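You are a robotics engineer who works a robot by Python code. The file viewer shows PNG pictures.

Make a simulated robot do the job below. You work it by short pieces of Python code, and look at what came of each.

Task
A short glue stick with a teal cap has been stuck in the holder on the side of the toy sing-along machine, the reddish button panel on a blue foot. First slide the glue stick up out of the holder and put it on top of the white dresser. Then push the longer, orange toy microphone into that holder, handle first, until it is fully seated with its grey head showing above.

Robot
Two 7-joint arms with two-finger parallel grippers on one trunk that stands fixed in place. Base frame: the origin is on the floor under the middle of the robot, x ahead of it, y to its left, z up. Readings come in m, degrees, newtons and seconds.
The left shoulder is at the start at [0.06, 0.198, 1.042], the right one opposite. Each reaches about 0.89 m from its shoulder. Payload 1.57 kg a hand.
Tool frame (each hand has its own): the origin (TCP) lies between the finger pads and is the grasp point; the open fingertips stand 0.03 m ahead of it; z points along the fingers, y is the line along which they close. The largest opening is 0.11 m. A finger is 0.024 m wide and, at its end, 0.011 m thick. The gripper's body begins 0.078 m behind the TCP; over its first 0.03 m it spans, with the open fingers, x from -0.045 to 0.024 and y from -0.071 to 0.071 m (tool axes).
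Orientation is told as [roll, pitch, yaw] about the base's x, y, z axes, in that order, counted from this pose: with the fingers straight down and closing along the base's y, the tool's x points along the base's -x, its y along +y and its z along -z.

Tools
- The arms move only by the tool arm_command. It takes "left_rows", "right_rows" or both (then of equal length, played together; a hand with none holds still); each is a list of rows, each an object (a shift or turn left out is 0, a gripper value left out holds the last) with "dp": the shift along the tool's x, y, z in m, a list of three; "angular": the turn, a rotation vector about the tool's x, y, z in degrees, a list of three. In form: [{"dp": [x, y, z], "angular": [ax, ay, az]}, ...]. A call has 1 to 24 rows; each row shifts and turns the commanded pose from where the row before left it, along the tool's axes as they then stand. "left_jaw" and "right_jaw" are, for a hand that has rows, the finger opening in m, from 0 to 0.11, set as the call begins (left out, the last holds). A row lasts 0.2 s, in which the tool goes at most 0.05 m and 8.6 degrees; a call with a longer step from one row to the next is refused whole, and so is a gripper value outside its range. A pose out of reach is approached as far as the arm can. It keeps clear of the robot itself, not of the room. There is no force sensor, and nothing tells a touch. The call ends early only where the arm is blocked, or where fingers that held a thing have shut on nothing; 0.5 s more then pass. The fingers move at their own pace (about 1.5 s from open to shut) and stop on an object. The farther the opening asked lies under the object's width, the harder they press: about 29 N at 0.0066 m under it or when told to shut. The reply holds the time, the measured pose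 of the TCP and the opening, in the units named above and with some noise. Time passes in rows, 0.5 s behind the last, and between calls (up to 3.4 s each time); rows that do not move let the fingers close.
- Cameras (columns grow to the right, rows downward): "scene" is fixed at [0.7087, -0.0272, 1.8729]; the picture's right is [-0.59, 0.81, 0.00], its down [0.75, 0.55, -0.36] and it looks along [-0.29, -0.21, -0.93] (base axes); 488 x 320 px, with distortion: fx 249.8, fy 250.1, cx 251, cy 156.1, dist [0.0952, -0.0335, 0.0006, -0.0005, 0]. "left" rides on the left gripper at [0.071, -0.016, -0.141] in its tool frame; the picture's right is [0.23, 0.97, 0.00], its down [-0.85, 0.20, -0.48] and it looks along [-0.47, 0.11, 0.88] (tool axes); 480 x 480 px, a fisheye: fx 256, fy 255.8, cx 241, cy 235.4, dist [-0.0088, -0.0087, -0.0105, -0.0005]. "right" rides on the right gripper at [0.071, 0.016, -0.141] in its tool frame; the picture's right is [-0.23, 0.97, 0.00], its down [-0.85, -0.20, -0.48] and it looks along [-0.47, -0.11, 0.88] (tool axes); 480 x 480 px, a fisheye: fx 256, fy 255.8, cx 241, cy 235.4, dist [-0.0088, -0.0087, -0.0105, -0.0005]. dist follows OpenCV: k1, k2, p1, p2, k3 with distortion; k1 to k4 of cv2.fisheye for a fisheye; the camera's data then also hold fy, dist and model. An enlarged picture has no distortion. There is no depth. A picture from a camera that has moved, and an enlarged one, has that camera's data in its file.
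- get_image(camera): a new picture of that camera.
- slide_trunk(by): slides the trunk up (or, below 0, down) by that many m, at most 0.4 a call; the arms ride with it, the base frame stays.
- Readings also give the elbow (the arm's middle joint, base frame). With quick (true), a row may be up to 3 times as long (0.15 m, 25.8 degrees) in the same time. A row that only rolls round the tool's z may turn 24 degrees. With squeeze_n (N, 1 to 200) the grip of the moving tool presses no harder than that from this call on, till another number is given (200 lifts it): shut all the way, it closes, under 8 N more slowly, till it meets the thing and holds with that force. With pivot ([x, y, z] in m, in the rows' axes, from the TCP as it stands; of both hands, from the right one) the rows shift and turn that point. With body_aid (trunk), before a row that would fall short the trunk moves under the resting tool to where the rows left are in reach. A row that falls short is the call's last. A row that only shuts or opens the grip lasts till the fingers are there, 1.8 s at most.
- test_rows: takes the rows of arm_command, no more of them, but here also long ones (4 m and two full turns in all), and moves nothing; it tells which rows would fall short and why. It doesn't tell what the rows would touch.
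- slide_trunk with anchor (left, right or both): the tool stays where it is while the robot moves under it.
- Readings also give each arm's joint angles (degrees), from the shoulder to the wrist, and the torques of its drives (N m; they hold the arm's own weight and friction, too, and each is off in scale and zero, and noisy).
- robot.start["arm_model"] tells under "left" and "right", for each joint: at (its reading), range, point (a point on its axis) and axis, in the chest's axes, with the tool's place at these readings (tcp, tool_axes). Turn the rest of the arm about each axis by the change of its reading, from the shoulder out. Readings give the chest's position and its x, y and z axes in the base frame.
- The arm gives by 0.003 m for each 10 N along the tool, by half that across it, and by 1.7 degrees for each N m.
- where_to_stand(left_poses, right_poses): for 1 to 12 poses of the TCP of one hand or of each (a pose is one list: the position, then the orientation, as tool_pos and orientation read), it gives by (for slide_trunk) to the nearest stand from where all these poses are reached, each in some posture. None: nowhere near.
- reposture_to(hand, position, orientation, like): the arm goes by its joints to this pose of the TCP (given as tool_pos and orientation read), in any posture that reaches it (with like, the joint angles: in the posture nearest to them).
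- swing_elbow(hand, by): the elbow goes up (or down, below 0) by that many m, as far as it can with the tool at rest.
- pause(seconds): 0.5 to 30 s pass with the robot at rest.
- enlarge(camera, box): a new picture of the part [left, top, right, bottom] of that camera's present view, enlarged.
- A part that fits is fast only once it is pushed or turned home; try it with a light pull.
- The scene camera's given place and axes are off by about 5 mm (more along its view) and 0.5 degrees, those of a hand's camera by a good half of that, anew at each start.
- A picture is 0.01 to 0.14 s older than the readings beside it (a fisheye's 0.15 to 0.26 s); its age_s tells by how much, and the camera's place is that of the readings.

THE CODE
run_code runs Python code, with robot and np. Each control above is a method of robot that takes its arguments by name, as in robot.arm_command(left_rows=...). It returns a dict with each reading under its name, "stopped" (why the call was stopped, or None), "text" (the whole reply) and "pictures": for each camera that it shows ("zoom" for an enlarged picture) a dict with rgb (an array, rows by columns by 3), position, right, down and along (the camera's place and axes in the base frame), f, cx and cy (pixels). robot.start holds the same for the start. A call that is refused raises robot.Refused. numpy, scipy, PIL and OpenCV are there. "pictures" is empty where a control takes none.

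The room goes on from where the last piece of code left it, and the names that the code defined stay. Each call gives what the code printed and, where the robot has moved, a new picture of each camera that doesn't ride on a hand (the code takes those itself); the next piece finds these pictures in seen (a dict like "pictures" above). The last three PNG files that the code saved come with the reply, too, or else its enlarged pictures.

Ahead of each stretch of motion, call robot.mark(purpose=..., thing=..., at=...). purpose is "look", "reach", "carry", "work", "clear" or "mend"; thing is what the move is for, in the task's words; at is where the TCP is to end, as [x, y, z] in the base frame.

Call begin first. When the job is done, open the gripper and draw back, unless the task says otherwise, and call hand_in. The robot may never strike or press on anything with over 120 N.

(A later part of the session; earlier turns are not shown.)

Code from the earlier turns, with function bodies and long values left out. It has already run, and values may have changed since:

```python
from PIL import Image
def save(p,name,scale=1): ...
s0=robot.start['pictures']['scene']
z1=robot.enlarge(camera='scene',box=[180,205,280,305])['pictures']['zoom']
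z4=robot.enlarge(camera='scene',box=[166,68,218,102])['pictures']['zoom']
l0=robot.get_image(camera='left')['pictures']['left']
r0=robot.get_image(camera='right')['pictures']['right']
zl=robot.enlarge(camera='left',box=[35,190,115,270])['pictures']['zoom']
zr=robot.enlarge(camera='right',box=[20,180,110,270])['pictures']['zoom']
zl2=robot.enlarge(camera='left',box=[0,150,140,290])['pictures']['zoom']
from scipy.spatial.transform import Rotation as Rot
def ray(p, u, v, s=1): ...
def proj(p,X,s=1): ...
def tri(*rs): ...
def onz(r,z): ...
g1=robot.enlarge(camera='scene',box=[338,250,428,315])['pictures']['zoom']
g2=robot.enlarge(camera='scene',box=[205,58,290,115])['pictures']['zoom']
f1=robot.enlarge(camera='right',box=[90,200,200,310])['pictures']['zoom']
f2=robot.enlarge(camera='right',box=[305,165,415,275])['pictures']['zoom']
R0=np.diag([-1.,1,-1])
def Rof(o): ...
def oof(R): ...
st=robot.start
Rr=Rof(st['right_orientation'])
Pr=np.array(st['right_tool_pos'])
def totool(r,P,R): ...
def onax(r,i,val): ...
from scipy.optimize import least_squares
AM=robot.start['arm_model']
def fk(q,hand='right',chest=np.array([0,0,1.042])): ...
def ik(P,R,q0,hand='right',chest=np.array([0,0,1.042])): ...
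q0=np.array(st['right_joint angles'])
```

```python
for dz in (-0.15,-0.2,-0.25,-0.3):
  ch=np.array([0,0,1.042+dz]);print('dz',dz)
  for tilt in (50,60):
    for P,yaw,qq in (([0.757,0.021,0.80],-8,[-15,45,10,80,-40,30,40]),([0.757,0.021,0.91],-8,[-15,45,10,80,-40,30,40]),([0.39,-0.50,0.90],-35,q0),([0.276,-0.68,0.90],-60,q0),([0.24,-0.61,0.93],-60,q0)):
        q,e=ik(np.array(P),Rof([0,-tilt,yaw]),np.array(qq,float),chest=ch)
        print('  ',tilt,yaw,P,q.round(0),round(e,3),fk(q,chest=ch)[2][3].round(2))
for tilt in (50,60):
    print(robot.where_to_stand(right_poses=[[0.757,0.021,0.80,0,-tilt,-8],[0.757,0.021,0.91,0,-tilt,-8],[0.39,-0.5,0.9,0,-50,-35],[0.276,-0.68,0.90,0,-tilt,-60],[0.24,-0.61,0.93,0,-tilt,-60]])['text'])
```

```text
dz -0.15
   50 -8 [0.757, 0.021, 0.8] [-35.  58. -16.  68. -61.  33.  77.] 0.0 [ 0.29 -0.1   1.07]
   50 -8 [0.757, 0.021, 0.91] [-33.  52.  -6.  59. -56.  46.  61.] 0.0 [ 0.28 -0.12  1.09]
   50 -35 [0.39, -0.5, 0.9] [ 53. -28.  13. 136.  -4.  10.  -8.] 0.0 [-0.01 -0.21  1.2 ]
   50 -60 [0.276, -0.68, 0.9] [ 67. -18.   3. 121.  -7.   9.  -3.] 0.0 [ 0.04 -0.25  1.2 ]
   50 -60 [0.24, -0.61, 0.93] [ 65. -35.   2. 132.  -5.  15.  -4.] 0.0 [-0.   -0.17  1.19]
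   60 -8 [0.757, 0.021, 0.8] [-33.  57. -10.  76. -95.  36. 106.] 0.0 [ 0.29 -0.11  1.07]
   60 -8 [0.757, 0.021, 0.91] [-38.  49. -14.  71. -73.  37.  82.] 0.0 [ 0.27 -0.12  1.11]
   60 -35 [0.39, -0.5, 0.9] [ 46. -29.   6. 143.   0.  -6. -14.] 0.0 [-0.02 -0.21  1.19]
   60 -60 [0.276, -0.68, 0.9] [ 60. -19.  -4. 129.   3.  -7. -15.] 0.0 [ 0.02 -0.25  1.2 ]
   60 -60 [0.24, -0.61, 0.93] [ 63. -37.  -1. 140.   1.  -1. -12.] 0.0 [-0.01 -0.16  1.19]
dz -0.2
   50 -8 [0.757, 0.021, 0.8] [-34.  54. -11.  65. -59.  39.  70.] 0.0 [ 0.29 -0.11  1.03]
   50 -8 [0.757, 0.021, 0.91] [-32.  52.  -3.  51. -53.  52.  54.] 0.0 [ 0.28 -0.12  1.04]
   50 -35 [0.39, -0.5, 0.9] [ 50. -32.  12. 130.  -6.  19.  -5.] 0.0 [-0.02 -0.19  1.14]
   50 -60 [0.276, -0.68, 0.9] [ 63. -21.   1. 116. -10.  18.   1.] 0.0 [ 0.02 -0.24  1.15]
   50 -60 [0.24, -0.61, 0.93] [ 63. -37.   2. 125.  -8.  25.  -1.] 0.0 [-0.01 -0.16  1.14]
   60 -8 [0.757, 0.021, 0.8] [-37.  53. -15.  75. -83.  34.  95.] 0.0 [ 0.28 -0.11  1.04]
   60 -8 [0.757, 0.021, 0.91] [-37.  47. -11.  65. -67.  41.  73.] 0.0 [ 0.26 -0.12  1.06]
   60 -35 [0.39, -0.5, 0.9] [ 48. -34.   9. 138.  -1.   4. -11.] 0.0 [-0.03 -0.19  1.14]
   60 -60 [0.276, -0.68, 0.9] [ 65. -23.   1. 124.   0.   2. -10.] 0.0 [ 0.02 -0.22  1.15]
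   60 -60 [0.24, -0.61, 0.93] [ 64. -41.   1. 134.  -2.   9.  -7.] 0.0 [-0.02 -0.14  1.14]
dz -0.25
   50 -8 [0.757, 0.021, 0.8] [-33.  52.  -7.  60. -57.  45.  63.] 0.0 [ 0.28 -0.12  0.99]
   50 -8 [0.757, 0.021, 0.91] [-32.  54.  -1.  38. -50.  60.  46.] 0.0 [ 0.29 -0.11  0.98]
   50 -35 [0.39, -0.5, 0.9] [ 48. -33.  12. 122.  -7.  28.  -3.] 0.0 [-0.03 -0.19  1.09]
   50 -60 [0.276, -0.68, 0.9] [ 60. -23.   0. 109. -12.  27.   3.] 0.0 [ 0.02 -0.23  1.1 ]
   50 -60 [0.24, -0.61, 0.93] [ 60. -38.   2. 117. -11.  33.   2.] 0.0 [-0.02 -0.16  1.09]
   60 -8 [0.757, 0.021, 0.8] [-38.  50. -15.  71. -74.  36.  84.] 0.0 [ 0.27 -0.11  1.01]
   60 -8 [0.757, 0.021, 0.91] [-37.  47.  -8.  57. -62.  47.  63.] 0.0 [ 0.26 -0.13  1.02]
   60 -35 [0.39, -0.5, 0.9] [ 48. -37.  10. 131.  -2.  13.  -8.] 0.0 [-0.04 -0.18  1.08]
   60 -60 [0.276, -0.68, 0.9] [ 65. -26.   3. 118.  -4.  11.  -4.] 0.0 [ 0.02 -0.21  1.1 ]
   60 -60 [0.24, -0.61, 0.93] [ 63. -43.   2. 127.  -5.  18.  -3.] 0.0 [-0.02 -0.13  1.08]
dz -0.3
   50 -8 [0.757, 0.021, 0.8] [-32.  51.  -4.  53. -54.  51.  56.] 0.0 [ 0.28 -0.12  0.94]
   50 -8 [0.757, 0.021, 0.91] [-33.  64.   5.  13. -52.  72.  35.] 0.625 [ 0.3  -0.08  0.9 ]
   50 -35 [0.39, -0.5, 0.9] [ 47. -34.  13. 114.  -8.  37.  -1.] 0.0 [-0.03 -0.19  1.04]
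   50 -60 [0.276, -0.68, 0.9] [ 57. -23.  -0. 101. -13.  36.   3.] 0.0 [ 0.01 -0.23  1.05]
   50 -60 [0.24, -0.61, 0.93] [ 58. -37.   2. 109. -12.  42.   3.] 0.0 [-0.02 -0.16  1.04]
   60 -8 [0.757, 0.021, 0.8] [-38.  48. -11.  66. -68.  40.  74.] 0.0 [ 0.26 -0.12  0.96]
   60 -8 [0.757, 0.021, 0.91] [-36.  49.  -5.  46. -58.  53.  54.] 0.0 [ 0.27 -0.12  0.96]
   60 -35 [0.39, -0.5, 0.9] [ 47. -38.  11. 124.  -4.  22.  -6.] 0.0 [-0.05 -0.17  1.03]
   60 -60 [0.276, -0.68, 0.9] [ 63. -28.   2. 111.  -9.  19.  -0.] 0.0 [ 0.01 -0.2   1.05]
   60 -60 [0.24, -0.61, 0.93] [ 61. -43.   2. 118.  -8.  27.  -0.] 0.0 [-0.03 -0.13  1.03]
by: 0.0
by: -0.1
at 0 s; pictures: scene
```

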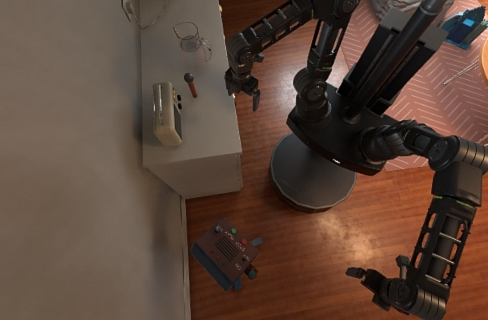

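```python
from scipy.spatial.transform import Slerp
from scipy.interpolate import CubicSpline, PchipInterpolator
def Z(cam,box): 
    r=robot.enlarge(camera=cam,box=[int(b) for b in box]);return r['pictures']['zoom']
r0t={}
for bx in ([0,100,120,220],[30,230,130,330],[250,160,350,260],[100,80,220,200]):
    r0t[tuple(bx)]=Z('right',bx)
cmd=dict(P=np.array([0.266,-0.3766,1.0488]),R=Rof([0,0,0]))
def rows_from(poses,P=None,R=None):
    P=cmd['P'] if P is None else P;R=cmd['R'] if R is None else R
    rows=[]
    for p,r in poses:
        rows.append(dict(dp=[float(x) for x in R.T@(p-P)],angular=[float(x) for x in Rot.from_matrix(R.T@r).as_rotvec(degrees=True)]))
        P,R=p,r
    return rows
def path(wps,vmax=0.04,wmax=7,n=None,P=None,R=None,smooth=0.03,ramp=0.25):
    # polyline through waypoints with rounded corners and eased ends
    P=cmd['P'] if P is None else P;R=cmd['R'] if R is None else R
    Ps=np.array([P]+[np.array(w[0],float) for w in wps]);Rs=[R]
    for w in wps: Rs.append(Rs[-1] if w[1] is None else (Rof(w[1]) if np.ndim(w[1])==1 else w[1]))
    rv=np.array([Rot.from_matrix(r@R.T).as_rotvec() for r in Rs])
    seg=[max(np.linalg.norm(Ps[i+1]-Ps[i]),np.degrees(Rot.from_matrix(Rs[i+1]@Rs[i].T).magnitude())/wmax*vmax,1e-6) for i in range(len(wps))]
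    s=np.r_[0,np.cumsum(seg)];L=s[-1]
    if n is None: n=max(2,int(np.ceil(L/vmax/(1-ramp))))
    tt=np.linspace(0,1,2001);v=np.clip(np.minimum(tt,1-tt)/ramp,0,1);u=np.cumsum(v);u=(u-u[0])/(u[-1]-u[0])
    out=[];X=np.hstack([Ps,rv])
    for k in range(1,n+1):
        sk=np.interp(k/n,tt,u)*L;h=min(smooth,sk,L-sk)
        ss=sk+np.linspace(-h,h,21)
        x=np.array([np.interp(ss,s,X[:,j]).mean() for j in range(6)])
        out.append((x[:3],Rot.from_rotvec(x[3:]).as_matrix()@R))
    return out
log=[]
def show(r):
    print('t',r['t'],'stopped',r['stopped'])
    print(' pos',r['right_tool_pos'],'ori',r['right_orientation'],'open',r['right_opening'])
    print(' cmd',cmd['P'],oof(cmd['R']).round(1))
    print(' q',r['right_joint angles'],'tau',r['right_joint torques'],'chest',r['chest position'])
def test(poses):
    print(len(poses),robot.test_rows(right_rows=rows_from(poses)[:24])['text'])
def go(poses,**kw):
    global last
    for i in range(0,len(poses),24):
        ch=poses[i:i+24]
        r=robot.arm_command(right_rows=rows_from(ch),**kw)
        cmd['P'],cmd['R']=ch[-1]
        log.append((cmd['P'].copy(),cmd['R'].copy(),{k:v for k,v in r.items() if k!='pictures'}));last=r
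        show(r)
        if r['stopped']: print(r['text']);break
    return r
pp=path([([0.47,-0.22,1.06],[0,-28,0]),([0.70,0.03,1.07],[0,-55,-8])],vmax=0.045,smooth=0.1)
test(pp)
```

```text
18 every row is in reach
at 0 s; pictures: scene, 063_zoom.png, 064_zoom.png, 065_zoom.png
```

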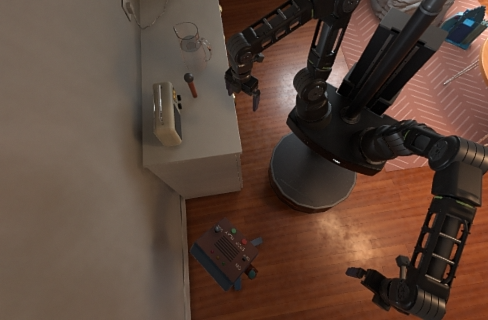

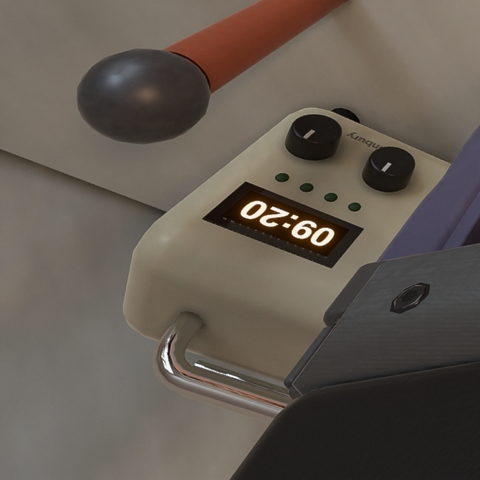

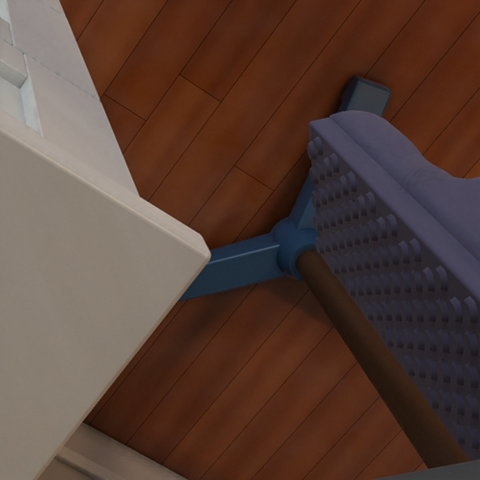

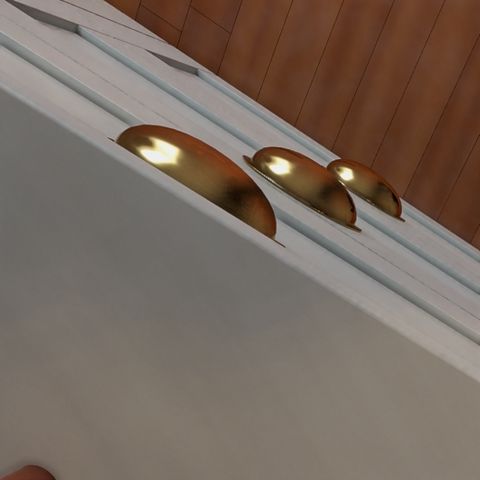

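```python
robot.mark(purpose='reach',thing='glue stick',at=[0.757,0.022,0.803])
r=go(pp,right_jaw=0.035)
r1=robot.get_image(camera='right')['pictures']['right']
save(r1,'r.png',2)
H=np.array([0.767,0.021,0.772])
def Zat(cam,full,X,half):
    u,v=proj(full,X)[0];h,w=full['rgb'].shape[:2]
    hx=half*w/h
    u=np.clip(u,hx,w-hx);v=np.clip(v,half,h-half)
    return Z(cam,[round(u-hx),round(v-half),round(u+hx),round(v+half)])
r1a=Zat('right',r1,H-[0,0,0.03],40);r1b=Zat('right',r1,[0.74,-0.08,0.8],110)
save(r1a,'ra.png',2);save(r1b,'rb.png',2)
print({k:v for k,v in r1.items() if k!='rgb'})
```

```text
t 4.6 stopped None
 pos [0.6997, 0.027, 1.0694] ori [0.0, -55.0, -7.9] open 0.0351
 cmd [0.7  0.03 1.07] [ -0. -55.  -8.]
 q [-5.6, 47.9, 44.1, 81.4, -101.8, 65.9, 83.4] tau [-5.95, -15.12, 6.5, -4.67, -1.04, -0.04, -0.11] chest [0.0022, 0.0004, 1.0415]
{'position': array([0.5473, 0.0686, 1.0916]), 'right': array([0.2631, 0.947 , 0.1846]), 'down': array([ 0.0686, -0.2092,  0.9755]), 'along': array([ 0.9623, -0.2439, -0.12  ]), 'f': 256.0, 'cx': 241.0, 'cy': 235.4, 'fy': 255.8, 'dist': array([-0.0088, -0.0087, -0.0105, -0.0005]), 'model': 'fisheye', 'age_s': 0.187}
at 5 s; pictures: scene, r.png, ra.png, rb.png
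```

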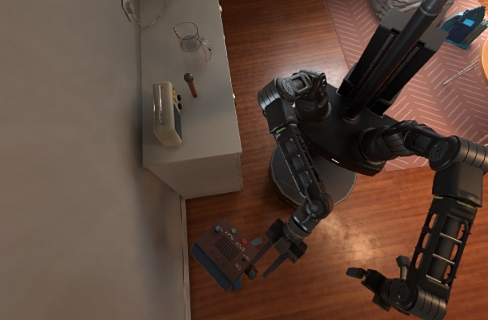

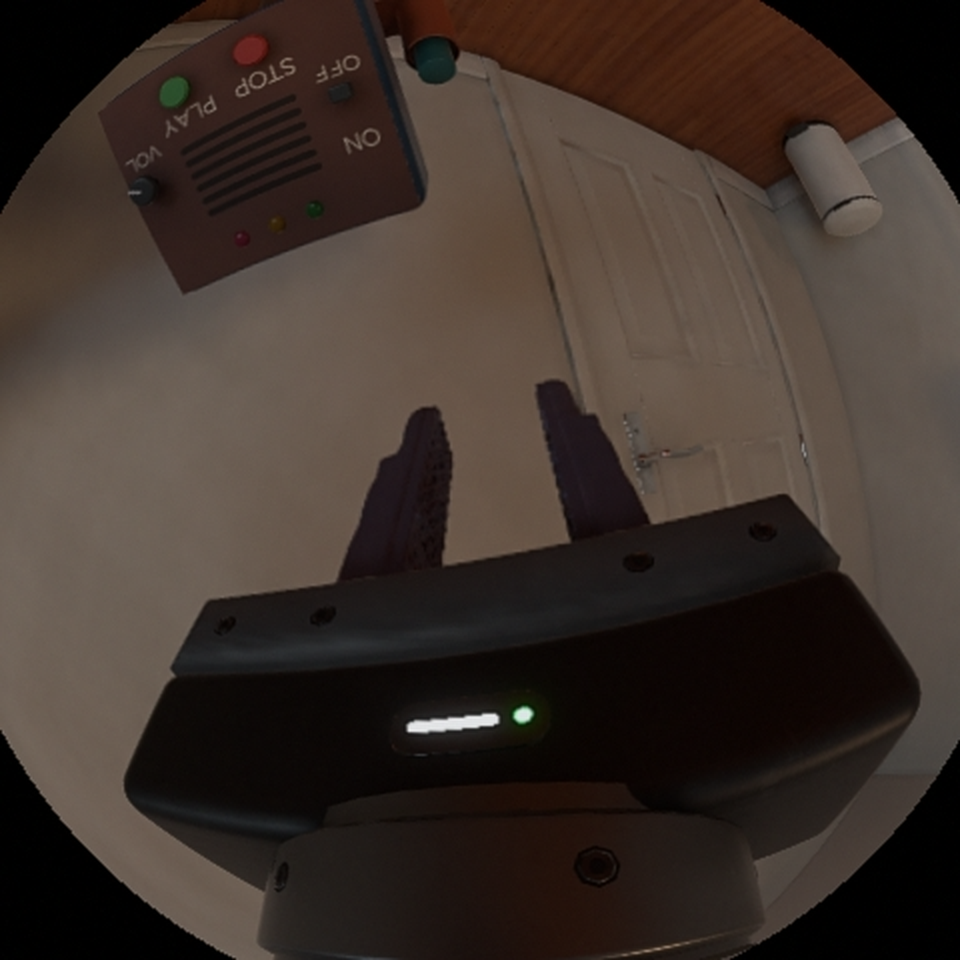

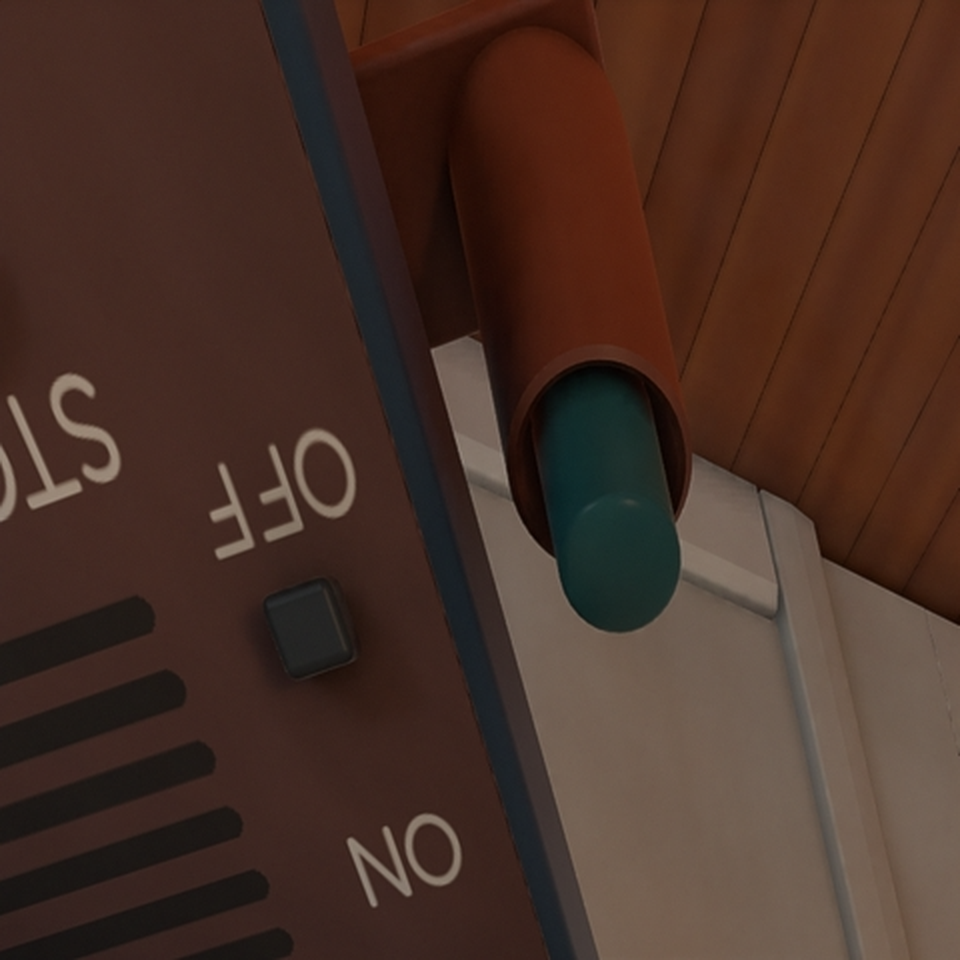

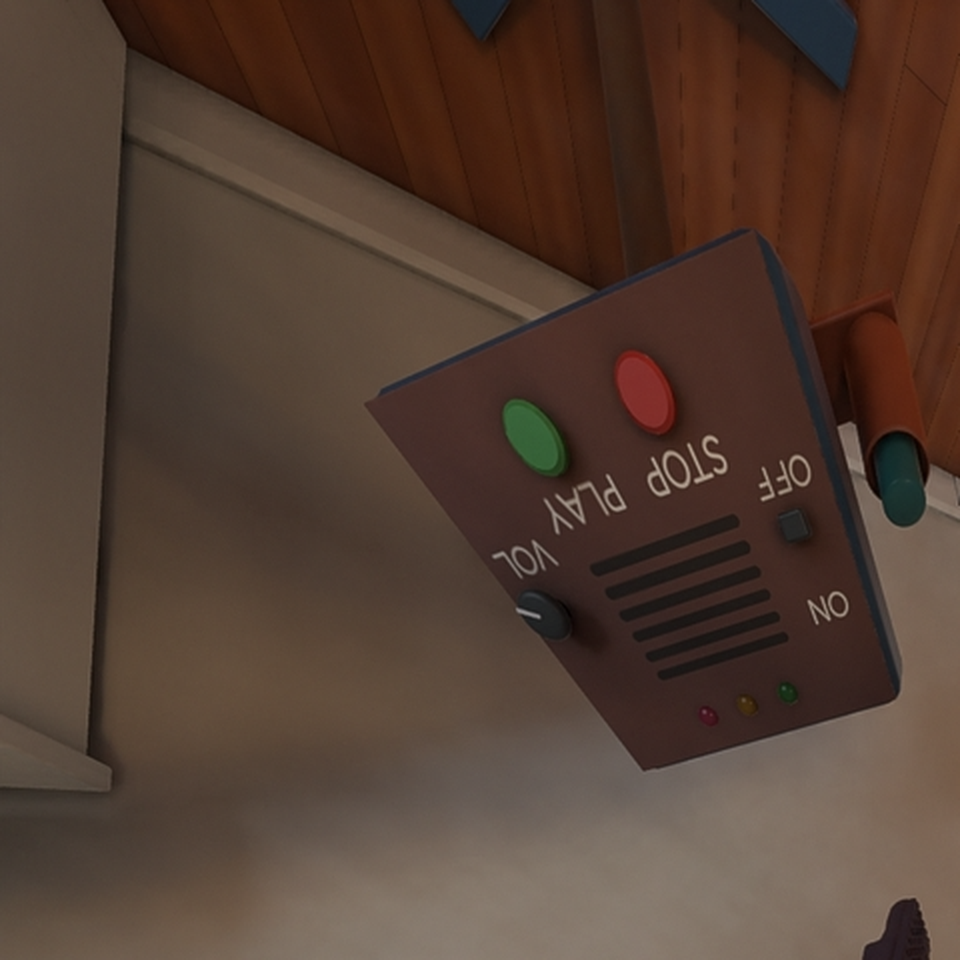

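```python
rd1=last
r=robot.slide_trunk(by=-0.2)
cmd['P']=cmd['P']+[0,0,-0.2];show(r);rd2=r
r2=robot.get_image(camera='right')['pictures']['right']
save(r2,'r.png',2)
r2a=Zat('right',r2,H-[0,0,0.03],55);r2b=Zat('right',r2,[0.74,-0.08,0.8],120)
r2f=Z('right',[185,165,305,285])
save(r2a,'ra.png',2);save(r2b,'rb.png',2)
print({k:v for k,v in r2.items() if k!='rgb'})
```

```text
t 7.6 stopped None
 pos [0.6993, 0.0278, 0.8703] ori [0.0, -55.0, -7.9] open 0.0351
 cmd [0.7  0.03 0.87] [ -0. -55.  -8.]
 q [-5.6, 48.0, 44.1, 81.3, -101.8, 65.9, 83.3] tau [-5.91, -14.31, 5.93, -4.76, -1.25, -0.16, 0.0] chest [0.0017, -0.0003, 0.8412]
{'position': array([0.5482, 0.0679, 0.8909]), 'right': array([0.2632, 0.9466, 0.1865]), 'down': array([ 0.068 , -0.211 ,  0.9751]), 'along': array([ 0.9623, -0.2439, -0.1199]), 'f': 256.0, 'cx': 241.0, 'cy': 235.4, 'fy': 255.8, 'dist': array([-0.0088, -0.0087, -0.0105, -0.0005]), 'model': 'fisheye', 'age_s': 0.185}
at 8 s; pictures: scene, r.png, ra.png, rb.png
```

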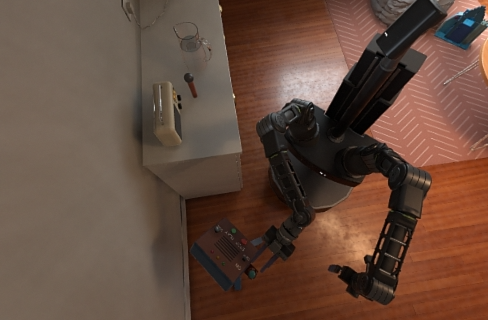

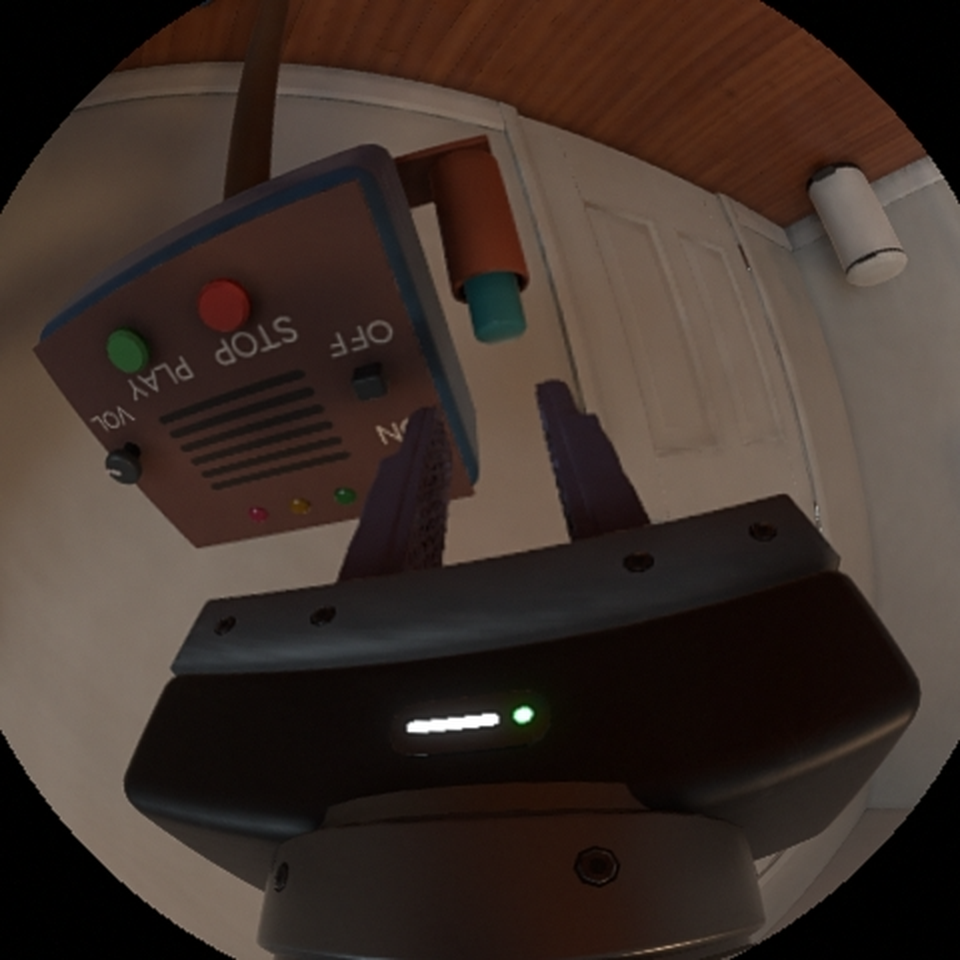

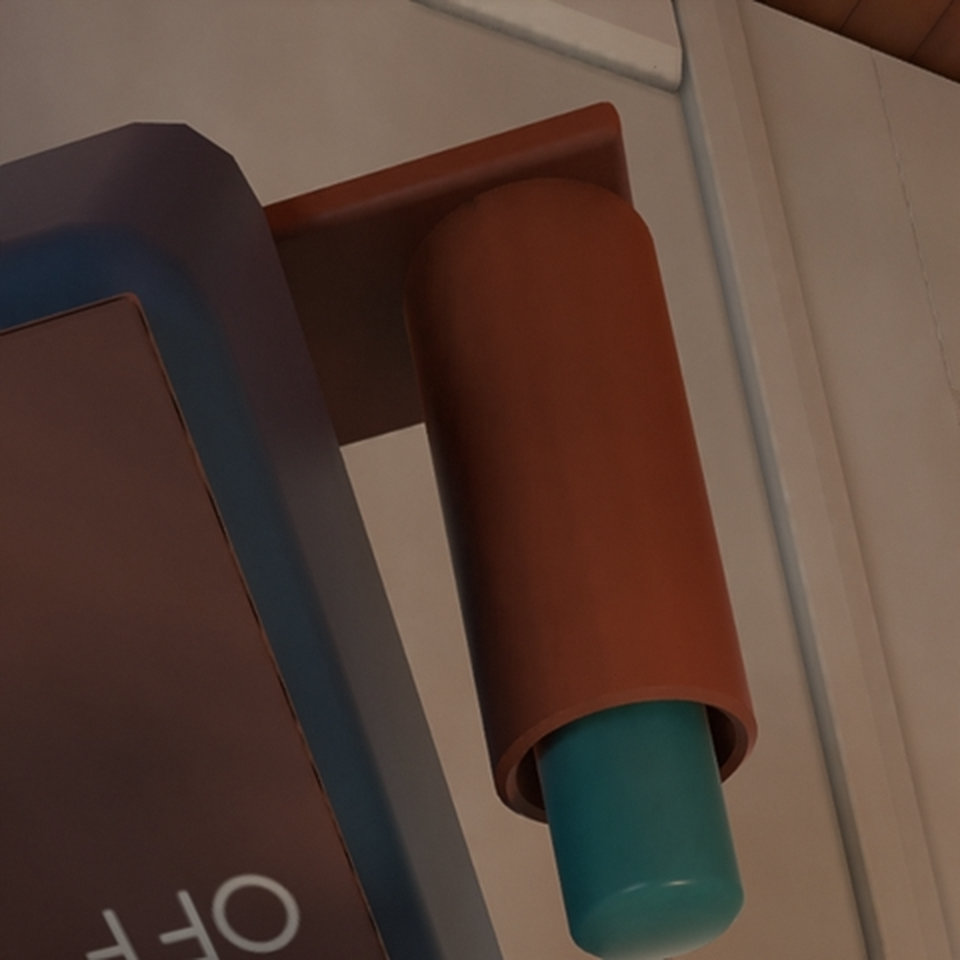

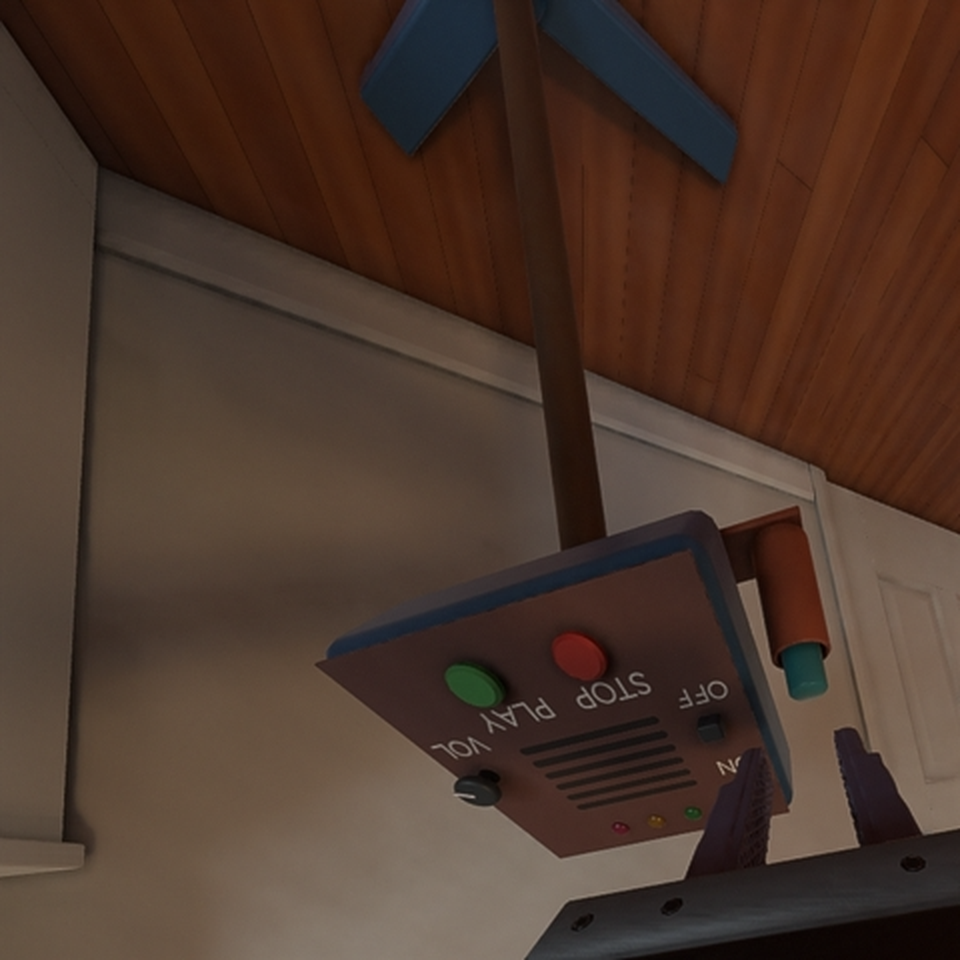

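```python
r2c=Z('right',[195,115,305,225])
s2=robot.get_image(camera='scene')['pictures']['scene']
s2a=Z('scene',[222,242,286,284])
l2=robot.get_image(camera='left')['pictures']['left']
def bright(p,g=0.6):
    q=dict(p);q['rgb']=(255*(p['rgb']/255.)**g).astype(np.uint8);return q
save(bright(r2c),'ra.png',2);save(bright(s2a),'sa.png',3);save(l2,'l.png',1)
for i in range(3):
    rr=robot.get_image(camera='right');print({k:v for k,v in rr.items() if k!='pictures'},rr['pictures']['right']['position'])
```

```text
{'stopped': None, 'text': 'taken', 'taken': ''} [0.5482 0.0679 0.8909]
{'stopped': None, 'text': 'taken', 'taken': ''} [0.5482 0.0679 0.8909]
{'stopped': None, 'text': 'taken', 'taken': ''} [0.5482 0.0679 0.8909]
at 8 s; pictures: ra.png, sa.png, l.png
```

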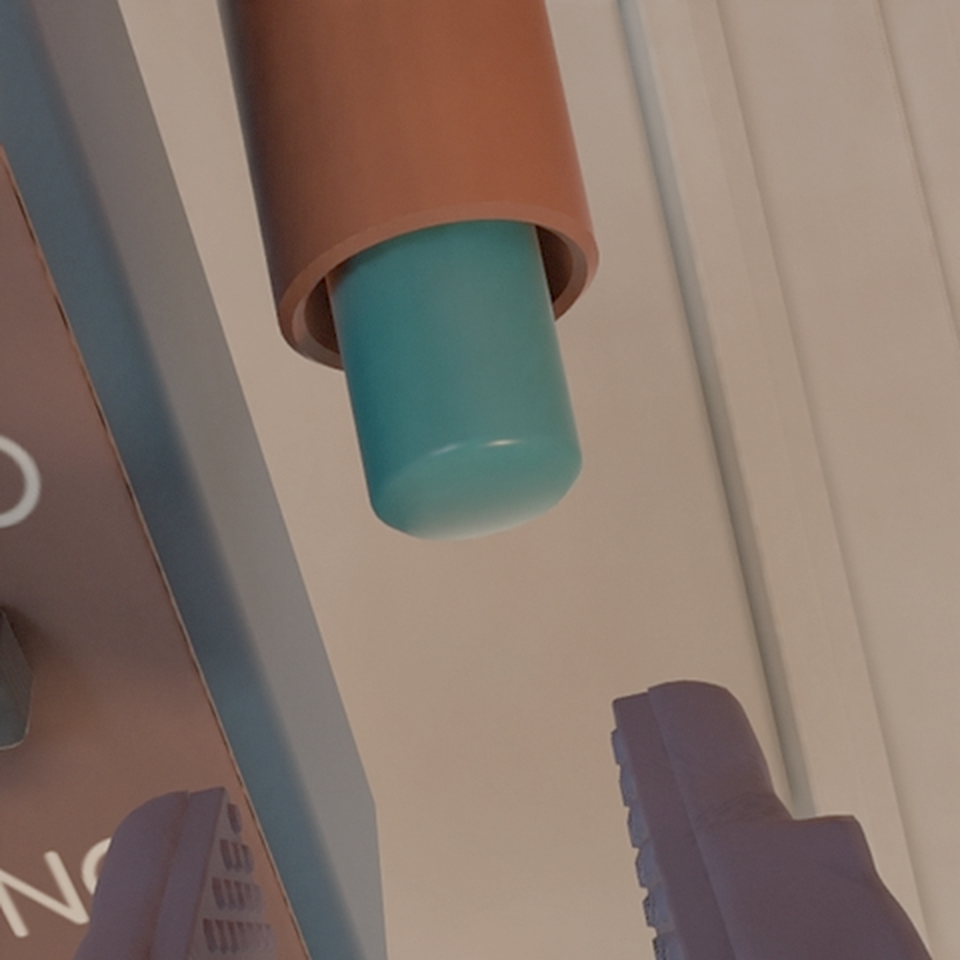

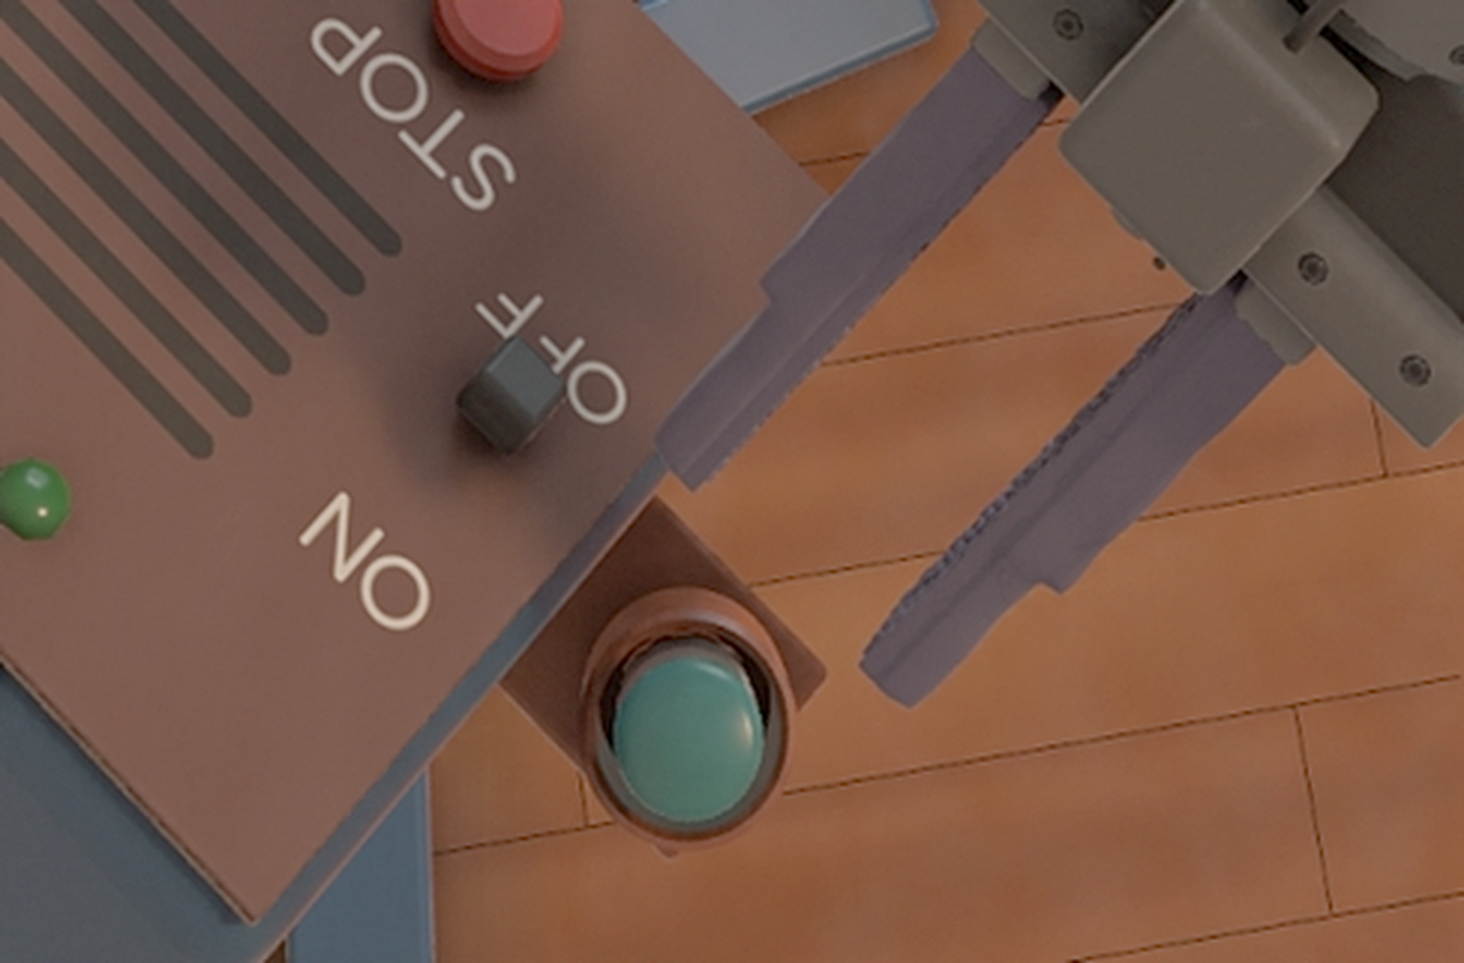

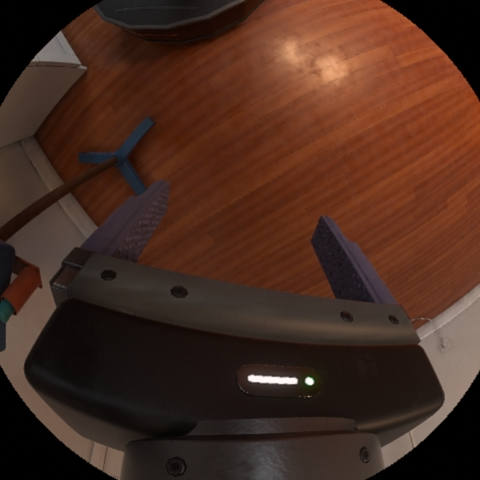

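```python
def camR(p):
    M=np.stack([p['right'],p['down'],p['along']],1);U,_,Vt=np.linalg.svd(M);return U@Vt
MT={'right':np.array([0.071,0.016,-0.141]),'left':np.array([0.071,-0.016,-0.141])}
MR={'right':Rot.from_matrix([Rof(rd['right_orientation']).T@camR(p) for rd,p in ((st,r0),(rd1,r1),(rd2,r2))]).mean().as_matrix(),
    'left':Rof([0,0,0]).T@camR(l0)}
stops={}
def addstop(name,hand,rd,p):
    R1=Rof(rd[hand+'_orientation']);R2=camR(p)@MR[hand].T
    R=Rot.from_matrix([R1,R2]).mean().as_matrix()
    P1=np.array(rd[hand+'_tool_pos']);P2=p['position']-R2@MT[hand]
    stops[name]=dict(hand=hand,P=(P1+P2)/2,R=R,open=rd[hand+'_opening']);print(name,P1,P2)
addstop('l0','left',st,l0);addstop('r0','right',st,r0);addstop('r1','right',rd1,r1);addstop('r2','right',rd2,r2)
obs={ # name: [(stop,pic,u,v,scale,sigma_px(in scaled))]
'cap':[('s',s2a,689,752,3,3),('l0',zl,399,609,2,3),('r1',r1a,621,566,2,3),('r2',r2c,478,490,2,4)],
'rim':[('s',s2a,689,731,3,3),('l0',zl,478,555,2,3),('r1',r1a,600,457,2,5),('r2',r2c,439,286,2,4)],
'plate':[('s',s2a,826,675,3,3),('l0',zl,742,369,2,4),('r1',r1b,892,301,2,3),('r2',r2a,619,134,2,5)],
'O_off':[('s',s2a,596,394,3,2),('l0',zl,148,427,2,2),('r1',r1a,324,473,2,2),('r2',r2a,256,913,2,2)],
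'O_on':[('s',s2a,398,595,3,2),('l0',zl2,416,640,2,2),('r1',r1a,435,851,2,2)],
'O_stop':[('s',s2a,391,85,3,2),('l0',zl2,343,449,2,2),('r1',r1b,678,471,2,2),('r2',r2b,605,693,2,2)],
'stop':[('s',z1,289,121,1,1),('l0',zl2,364,398,2,2),('r1',r1b,644,394,2,2),('r2',r2b,577,657,2,2)],
'play':[('s',z1,254,87,1,1),('l0',zl2,203,350,2,2),('r1',r1b,532,438,2,2),('r2',r2b,472,686,2,2)],
'pNL':[('s',z1,338,152,1,1),('l0',zl,356,166,2,3),('r1',r1b,753,233,2,2),('r2',r2a,135,297,2,4)],
'pFL':[('s',s2a,252,920,3,3),('l0',zl2,403,781,2,2),('r1',r1b,892,700,2,2),('r2',r2b,787,811,2,2)],
'pNR':[('s',z1,227,41,1,1),('l0',zl2,68,243,2,2),('r1',r1b,365,403,2,2),('r2',r2b,315,663,2,2)],
'pFR':[('s',z1,131,121,1,1.5),('r1',r1b,644,770,2,2),('r2',r2b,560,857,2,2)],
'ledg':[('s',s2a,31,498,3,3),('l0',zl2,231,687,2,2),('r1',r1b,787,692,2,2),('r2',r2b,692,813,2,2)],
'ledr':[('s',z1,185,153,1,1),('l0',zl2,59,647,2,2),('r1',r1b,708,715,2,2),('r2',r2b,621,828,2,2)],
'switch':[('s',s2a,519,382,3,4),('l0',zl2,412,548,2,3),('r1',r1a,306,627,2,3)],
'mhead':[('s',z4,425,829-642,2,2),('r0',zr,363,614,2,3)],
'mbase':[('s',z4,543,1165-642,2,4),('r0',zr,781,374,2,5)],
'dcorner':[('s',s0,724,456,3,3),('r0',r0t[(250,160,350,260)],208,255,1,4)],
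'dback':[('s',s0,430,497,3,3),('r1',r1b,110,791,2,2),('r2',r2b,84,866,2,2)],
'dfloor':[('s',s0,556,597,3,3),('l0',zl2,499,102,2,2),('r1',r1b,128,47,2,3),('r2',r2b,99,165,2,3)],
}
# finger corners: (viewer stop, pic,u,v,scale,sig, stop of the hand, sx, sy)
fobs=[('r0',f1,752,161,2,3,'r0',1,-1),('r0',f1,826,348,2,4,'r0',-1,-1),('r0',f2,100,252,2,3,'r0',1,1),
('r2',r2c,224,787,2,3,'r2',1,-1),('r2',r2c,613,699,2,3,'r2',1,1),
('s',s2a,693,490,3,3,'r2',-1,-1),('s',s2a,860,665,3,3,'r2',-1,1),
('l0',l0,643,433,2,2,'l0',1,1),('l0',l0,623,483,2,2,'l0',-1,1),('l0',l0,338,365,2,2,'l0',1,-1)]
CAL={}
def toolpose(s,x=None):
    x=CAL if x is None else x
    S=stops[s];d=x.get(s,np.zeros(6))
    return S['P']+d[:3],Rot.from_rotvec(d[3:]).as_matrix()@S['R']
def fix(s,p,x=None):
    x=CAL if x is None else x
    q=dict(p)
    if s=='s':
        d=x['scene'];pos=s0['position']+d[:3];R=Rot.from_rotvec(d[3:]).as_matrix()@camR(s0)
    else:
        h=stops[s]['hand'];P,Rt=toolpose(s,x);d=x[h]
        pos=P+Rt@(MT[h]+d[:3]);R=Rt@Rot.from_rotvec(d[3:]).as_matrix()@MR[h]
    q.update(position=pos,right=R[:,0],down=R[:,1],along=R[:,2]);return q
def BA(extra=None,verbose=True):
    keys=[('scene',6),('left',6),('right',6)]+[(s,6) for s in stops]+[('fing',3)]+[('X'+n,3) for n in obs]
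    def un(v):
        x={};i=0
        for k,n in keys: x[k]=v[i:i+n];i+=n
        return x
    v0=np.concatenate([CAL[k] if k in CAL else (tri(*[ray(o[1],*o[2:5]) for o in obs[k[1:]]])[0] if k[0]=='X' else np.zeros(n)) for k,n in keys])
    def f(v,rep=False):
        x=un(v);res=[x['scene']/np.r_[.005,.005,.008,[np.radians(.5)]*3]]
        for h in ('left','right'): res.append(x[h]/np.r_[[.003]*3,[np.radians(.35)]*3])
        for s in stops: res.append(x[s]/np.r_[[.0007]*3,[np.radians(.08)]*3])
        res.append(x['fing']/[.0005,.001,.001])
        for n,os in obs.items():
            for s,p,u,vv,sc,sg in os:
                e=(proj(fix(s,p,x),x['X'+n],sc)[0]-[u,vv])/sg;res.append(e)
                if rep and np.abs(e).max()>1.8: print('  res',n,s,e.round(1))
        for s,p,u,vv,sc,sg,hs,sx,sy in fobs:
            P,R=toolpose(hs,x);g=x['fing']
            X=P+R@np.array([sx*(0.012+g[0]),sy*(stops[hs]['open']/2+g[1]),0.03+g[2]])
            e=(proj(fix(s,p,x),X,sc)[0]-[u,vv])/sg;res.append(e)
            if rep and np.abs(e).max()>1.8: print('  fres',s,hs,sx,sy,e.round(1))
        res.append((x['Xmhead']-x['Xmbase'])[:2]/0.001)
        res.append(np.array([x['Xmbase'][2]-x['Xdcorner'][2],x['Xmbase'][2]-x['Xdback'][2],x['Xdfloor'][2]])/0.003)
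        if extra: res.append(extra(x))
        return np.concatenate(res)
    s=least_squares(f,v0,loss='soft_l1',x_scale=0.001,max_nfev=25)
    CAL.update(un(s.x));f(s.x,True)
    sd=un(np.sqrt(np.diag(np.linalg.inv(s.jac.T@s.jac))))
    if verbose:
        for k,n in keys:
            if n==6: print(k,CAL[k][:3],np.degrees(CAL[k][3:]).round(2),sd[k][:3])
            else: print(k,CAL[k],sd[k])
    print('cost',s.cost)
BA()
```

```text
l0 [0.5598 0.3259 1.0004] [0.5603 0.3251 1.0003]
r0 [ 0.267  -0.3763  1.0485] [ 0.2656 -0.3743  1.0467]
r1 [0.6997 0.027  1.0694] [0.6998 0.0311 1.0689]
r2 [0.6993 0.0278 0.8703] [0.7007 0.0304 0.8683]
  res cap s [-0.2 -3.1]
  res O_stop s [0.  1.8]
scene [-0.0005  0.0052  0.0064] [ 0.3   0.15 -0.01] [0.0037 0.0038 0.0029]
left [-0.0004 -0.0028  0.0043] [-0.1  -0.11  0.07] [0.0008 0.0008 0.0014]
right [ 0.003  -0.0028 -0.003 ] [0.09 0.05 0.12] [0.0007 0.0006 0.001 ]
l0 [0.0001 0.0003 0.0001] [ 0.01 -0.01 -0.  ] [0.0007 0.0007 0.0007]
r0 [ 0.0001 -0.0001 -0.    ] [-0.01  0.    0.  ] [0.0007 0.0007 0.0007]
r1 [ 0.      0.0002 -0.0007] [0.04 0.01 0.02] [0.0006 0.0006 0.0009]
r2 [-0.0002 -0.0006  0.0006] [-0.03 -0.02 -0.01] [0.0006 0.0007 0.0008]
fing [-0.0004  0.0008 -0.0003] [0.0002 0.0002 0.0009]
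Xcap [0.7614 0.0296 0.8038] [0.0012 0.0008 0.0012]
Xrim [0.7608 0.0297 0.7789] [0.0012 0.0009 0.0013]
Xplate [0.7421 0.0482 0.7047] [0.0013 0.001  0.0017]
XO_off [ 0.7265 -0.0154  0.8018] [0.001  0.0008 0.0012]
XO_on [ 0.7701 -0.0238  0.8362] [0.001  0.0008 0.0012]
XO_stop [ 0.7075 -0.0744  0.793 ] [0.0011 0.0009 0.0014]
Xstop [ 0.6856 -0.0678  0.7838] [0.0012 0.0012 0.0016]
Xplay [ 0.6781 -0.1279  0.7836] [0.0012 0.0014 0.0016]
XpNL [0.6778 0.004  0.7607] [0.0012 0.0009 0.0014]
XpFL [ 0.8192 -0.0142  0.8682] [0.0011 0.0009 0.0014]
XpNR [ 0.6525 -0.1936  0.761 ] [0.0013 0.0016 0.0017]
XpFR [ 0.7941 -0.2104  0.8691] [0.0017 0.0018 0.0019]
Xledg [ 0.7922 -0.0809  0.8575] [0.0011 0.001  0.0013]
Xledr [ 0.7848 -0.1398  0.858 ] [0.0013 0.0013 0.0014]
Xswitch [ 0.7323 -0.027   0.8223] [0.0011 0.0009 0.0015]
Xmhead [ 0.272  -0.6801  0.9376] [0.0013 0.0031 0.003 ]
Xmbase [ 0.272  -0.6799  0.7976] [0.0015 0.003  0.0035]
Xdcorner [ 0.3768 -0.3087  0.7977] [0.0025 0.0019 0.004 ]
Xdback [ 0.6952 -0.6246  0.7971] [0.0025 0.0058 0.0028]
Xdfloor [ 0.6886 -0.6328 -0.0002] [0.0036 0.0044 0.003 ]
cost 22.589873426743104
at 8 s; pictures: none, as the robot has not moved
```

```python
MT['right']=np.mean([Rof(rd['right_orientation']).T@(p['position']-rd['right_tool_pos']) for rd,p in ((st,r0),(rd1,r1),(rd2,r2))],0);print(MT)
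addstop('r0','right',st,r0);addstop('r1','right',rd1,r1);addstop('r2','right',rd2,r2)
obs['cap'][0]=('s',s2a,689,746,3,4)
BA()
from PIL import ImageDraw
def circ(c,r,n=48,ax=np.array([0,0,1.])):
    a=np.linspace(0,2*np.pi,n,endpoint=False);e1=np.cross(ax,[0,1,0.01]);e1/=np.linalg.norm(e1);e2=np.cross(ax,e1)
    return np.array(c)+r*(np.outer(np.cos(a),e1)+np.outer(np.sin(a),e2))
def over(s,p,Xs,sc=2,g=0.7):
    im=Image.fromarray(bright(p,g)['rgb']);im=im.resize((im.width*sc,im.height*sc),Image.LANCZOS);d=ImageDraw.Draw(im)
    for X,col in zip(Xs,['yellow','cyan','lime','magenta','white','red']*3):
        for u,v in proj(fix(s,p),X,sc): d.ellipse([u-1.3,v-1.3,u+1.3,v+1.3],fill=col)
    return im
rim=CAL['Xrim'];cap=CAL['Xcap']
Xs=[circ(rim,0.0185),circ(cap-[0,0,0.001],0.012),circ([rim[0],rim[1],CAL['Xplate'][2]],0.0185)]
over('r2',r2a,Xs).save('o1.png');over('s',s2a,Xs).save('o2.png');over('l0',zl,Xs).save('o3.png')
e=CAL['XpFL']-CAL['XpNL'];yaw=np.degrees(np.arctan2(e[1],e[0]));print('side yaw',yaw,'slope',np.degrees(np.arctan2(e[2],np.hypot(*e[:2]))))
ny=np.array([-np.sin(np.radians(yaw)),np.cos(np.radians(yaw)),0]);print('axis to panel edge',(rim-CAL['XpNL'])@ny)
for u,v,z in ((500,686,0.825),(660,490,0.79),(275,955,0.86)):
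    X=onz(ray(fix('s',s2a),u,v,3),z);print(X,(rim-X)@ny)
```

```text
{'right': array([ 0.072 ,  0.019 , -0.1398]), 'left': array([ 0.071, -0.016, -0.141])}
r0 [ 0.267  -0.3763  1.0485] [ 0.2667 -0.3773  1.0479]
r1 [0.6997 0.027  1.0694] [0.699  0.0283 1.0705]
r2 [0.6993 0.0278 0.8703] [0.6999 0.0276 0.8698]
scene [-0.0012  0.0036  0.0074] [ 0.31  0.13 -0.01] [0.0037 0.0036 0.0028]
left [ 0.     -0.0028  0.0039] [-0.05 -0.14  0.13] [0.0008 0.0009 0.0015]
right [ 0.0021 -0.0056 -0.0042] [0.11 0.04 0.12] [0.0007 0.0006 0.001 ]
l0 [0.0001 0.     0.0001] [ 0.01 -0.01 -0.  ] [0.0007 0.0007 0.0007]
r0 [-0.     -0.0001 -0.    ] [-0.01  0.01 -0.  ] [0.0007 0.0007 0.0007]
r1 [ 0.0001  0.0004 -0.0007] [0.04 0.01 0.02] [0.0006 0.0007 0.0008]
r2 [-0.0001 -0.0004  0.0004] [-0.03 -0.02 -0.01] [0.0006 0.0007 0.0007]
fing [-0.0003  0.0009 -0.0001] [0.0002 0.0002 0.0009]
Xcap [0.761  0.0283 0.8043] [0.0012 0.0008 0.0012]
Xrim [0.7607 0.0284 0.7794] [0.0011 0.0008 0.0012]
Xplate [0.7419 0.047  0.705 ] [0.0013 0.0009 0.0016]
XO_off [ 0.7263 -0.0167  0.8022] [0.001  0.0008 0.0011]
XO_on [ 0.7699 -0.0251  0.8367] [0.001  0.0008 0.0012]
XO_stop [ 0.7073 -0.0758  0.7935] [0.0011 0.0009 0.0013]
Xstop [ 0.6854 -0.0692  0.7842] [0.0012 0.0012 0.0015]
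Xplay [ 0.6777 -0.1293  0.7841] [0.0012 0.0013 0.0015]
XpNL [0.6776 0.0027 0.7609] [0.0012 0.0009 0.0014]
XpFL [ 0.819  -0.0155  0.8688] [0.0011 0.0009 0.0014]
XpNR [ 0.6521 -0.1951  0.7614] [0.0013 0.0016 0.0017]
XpFR [ 0.7939 -0.2119  0.8697] [0.0017 0.0018 0.0018]
Xledg [ 0.792  -0.0822  0.8581] [0.0011 0.0009 0.0012]
Xledr [ 0.7845 -0.1412  0.8587] [0.0013 0.0013 0.0014]
Xswitch [ 0.732  -0.0284  0.8227] [0.0011 0.0009 0.0014]
Xmhead [ 0.2721 -0.681   0.939 ] [0.0013 0.0031 0.003 ]
Xmbase [ 0.2721 -0.6808  0.7989] [0.0015 0.003  0.0035]
Xdcorner [ 0.3769 -0.3103  0.799 ] [0.0025 0.0019 0.004 ]
Xdback [ 0.6945 -0.626   0.7979] [0.0025 0.0056 0.0028]
Xdfloor [ 0.6881 -0.6351 -0.0001] [0.0035 0.0043 0.003 ]
cost 20.893387922121203
side yaw -7.314425461053189 slope 37.1132413925715
axis to panel edge 0.03612489319021014
[ 0.7716 -0.0031  0.825 ] 0.029840471408998415
[0.7325 0.0016 0.79  ] 0.03021494350091486
[ 0.8217 -0.0094  0.86  ] 0.029758856257408928
at 8 s; pictures: o1.png, o2.png, o3.png
```

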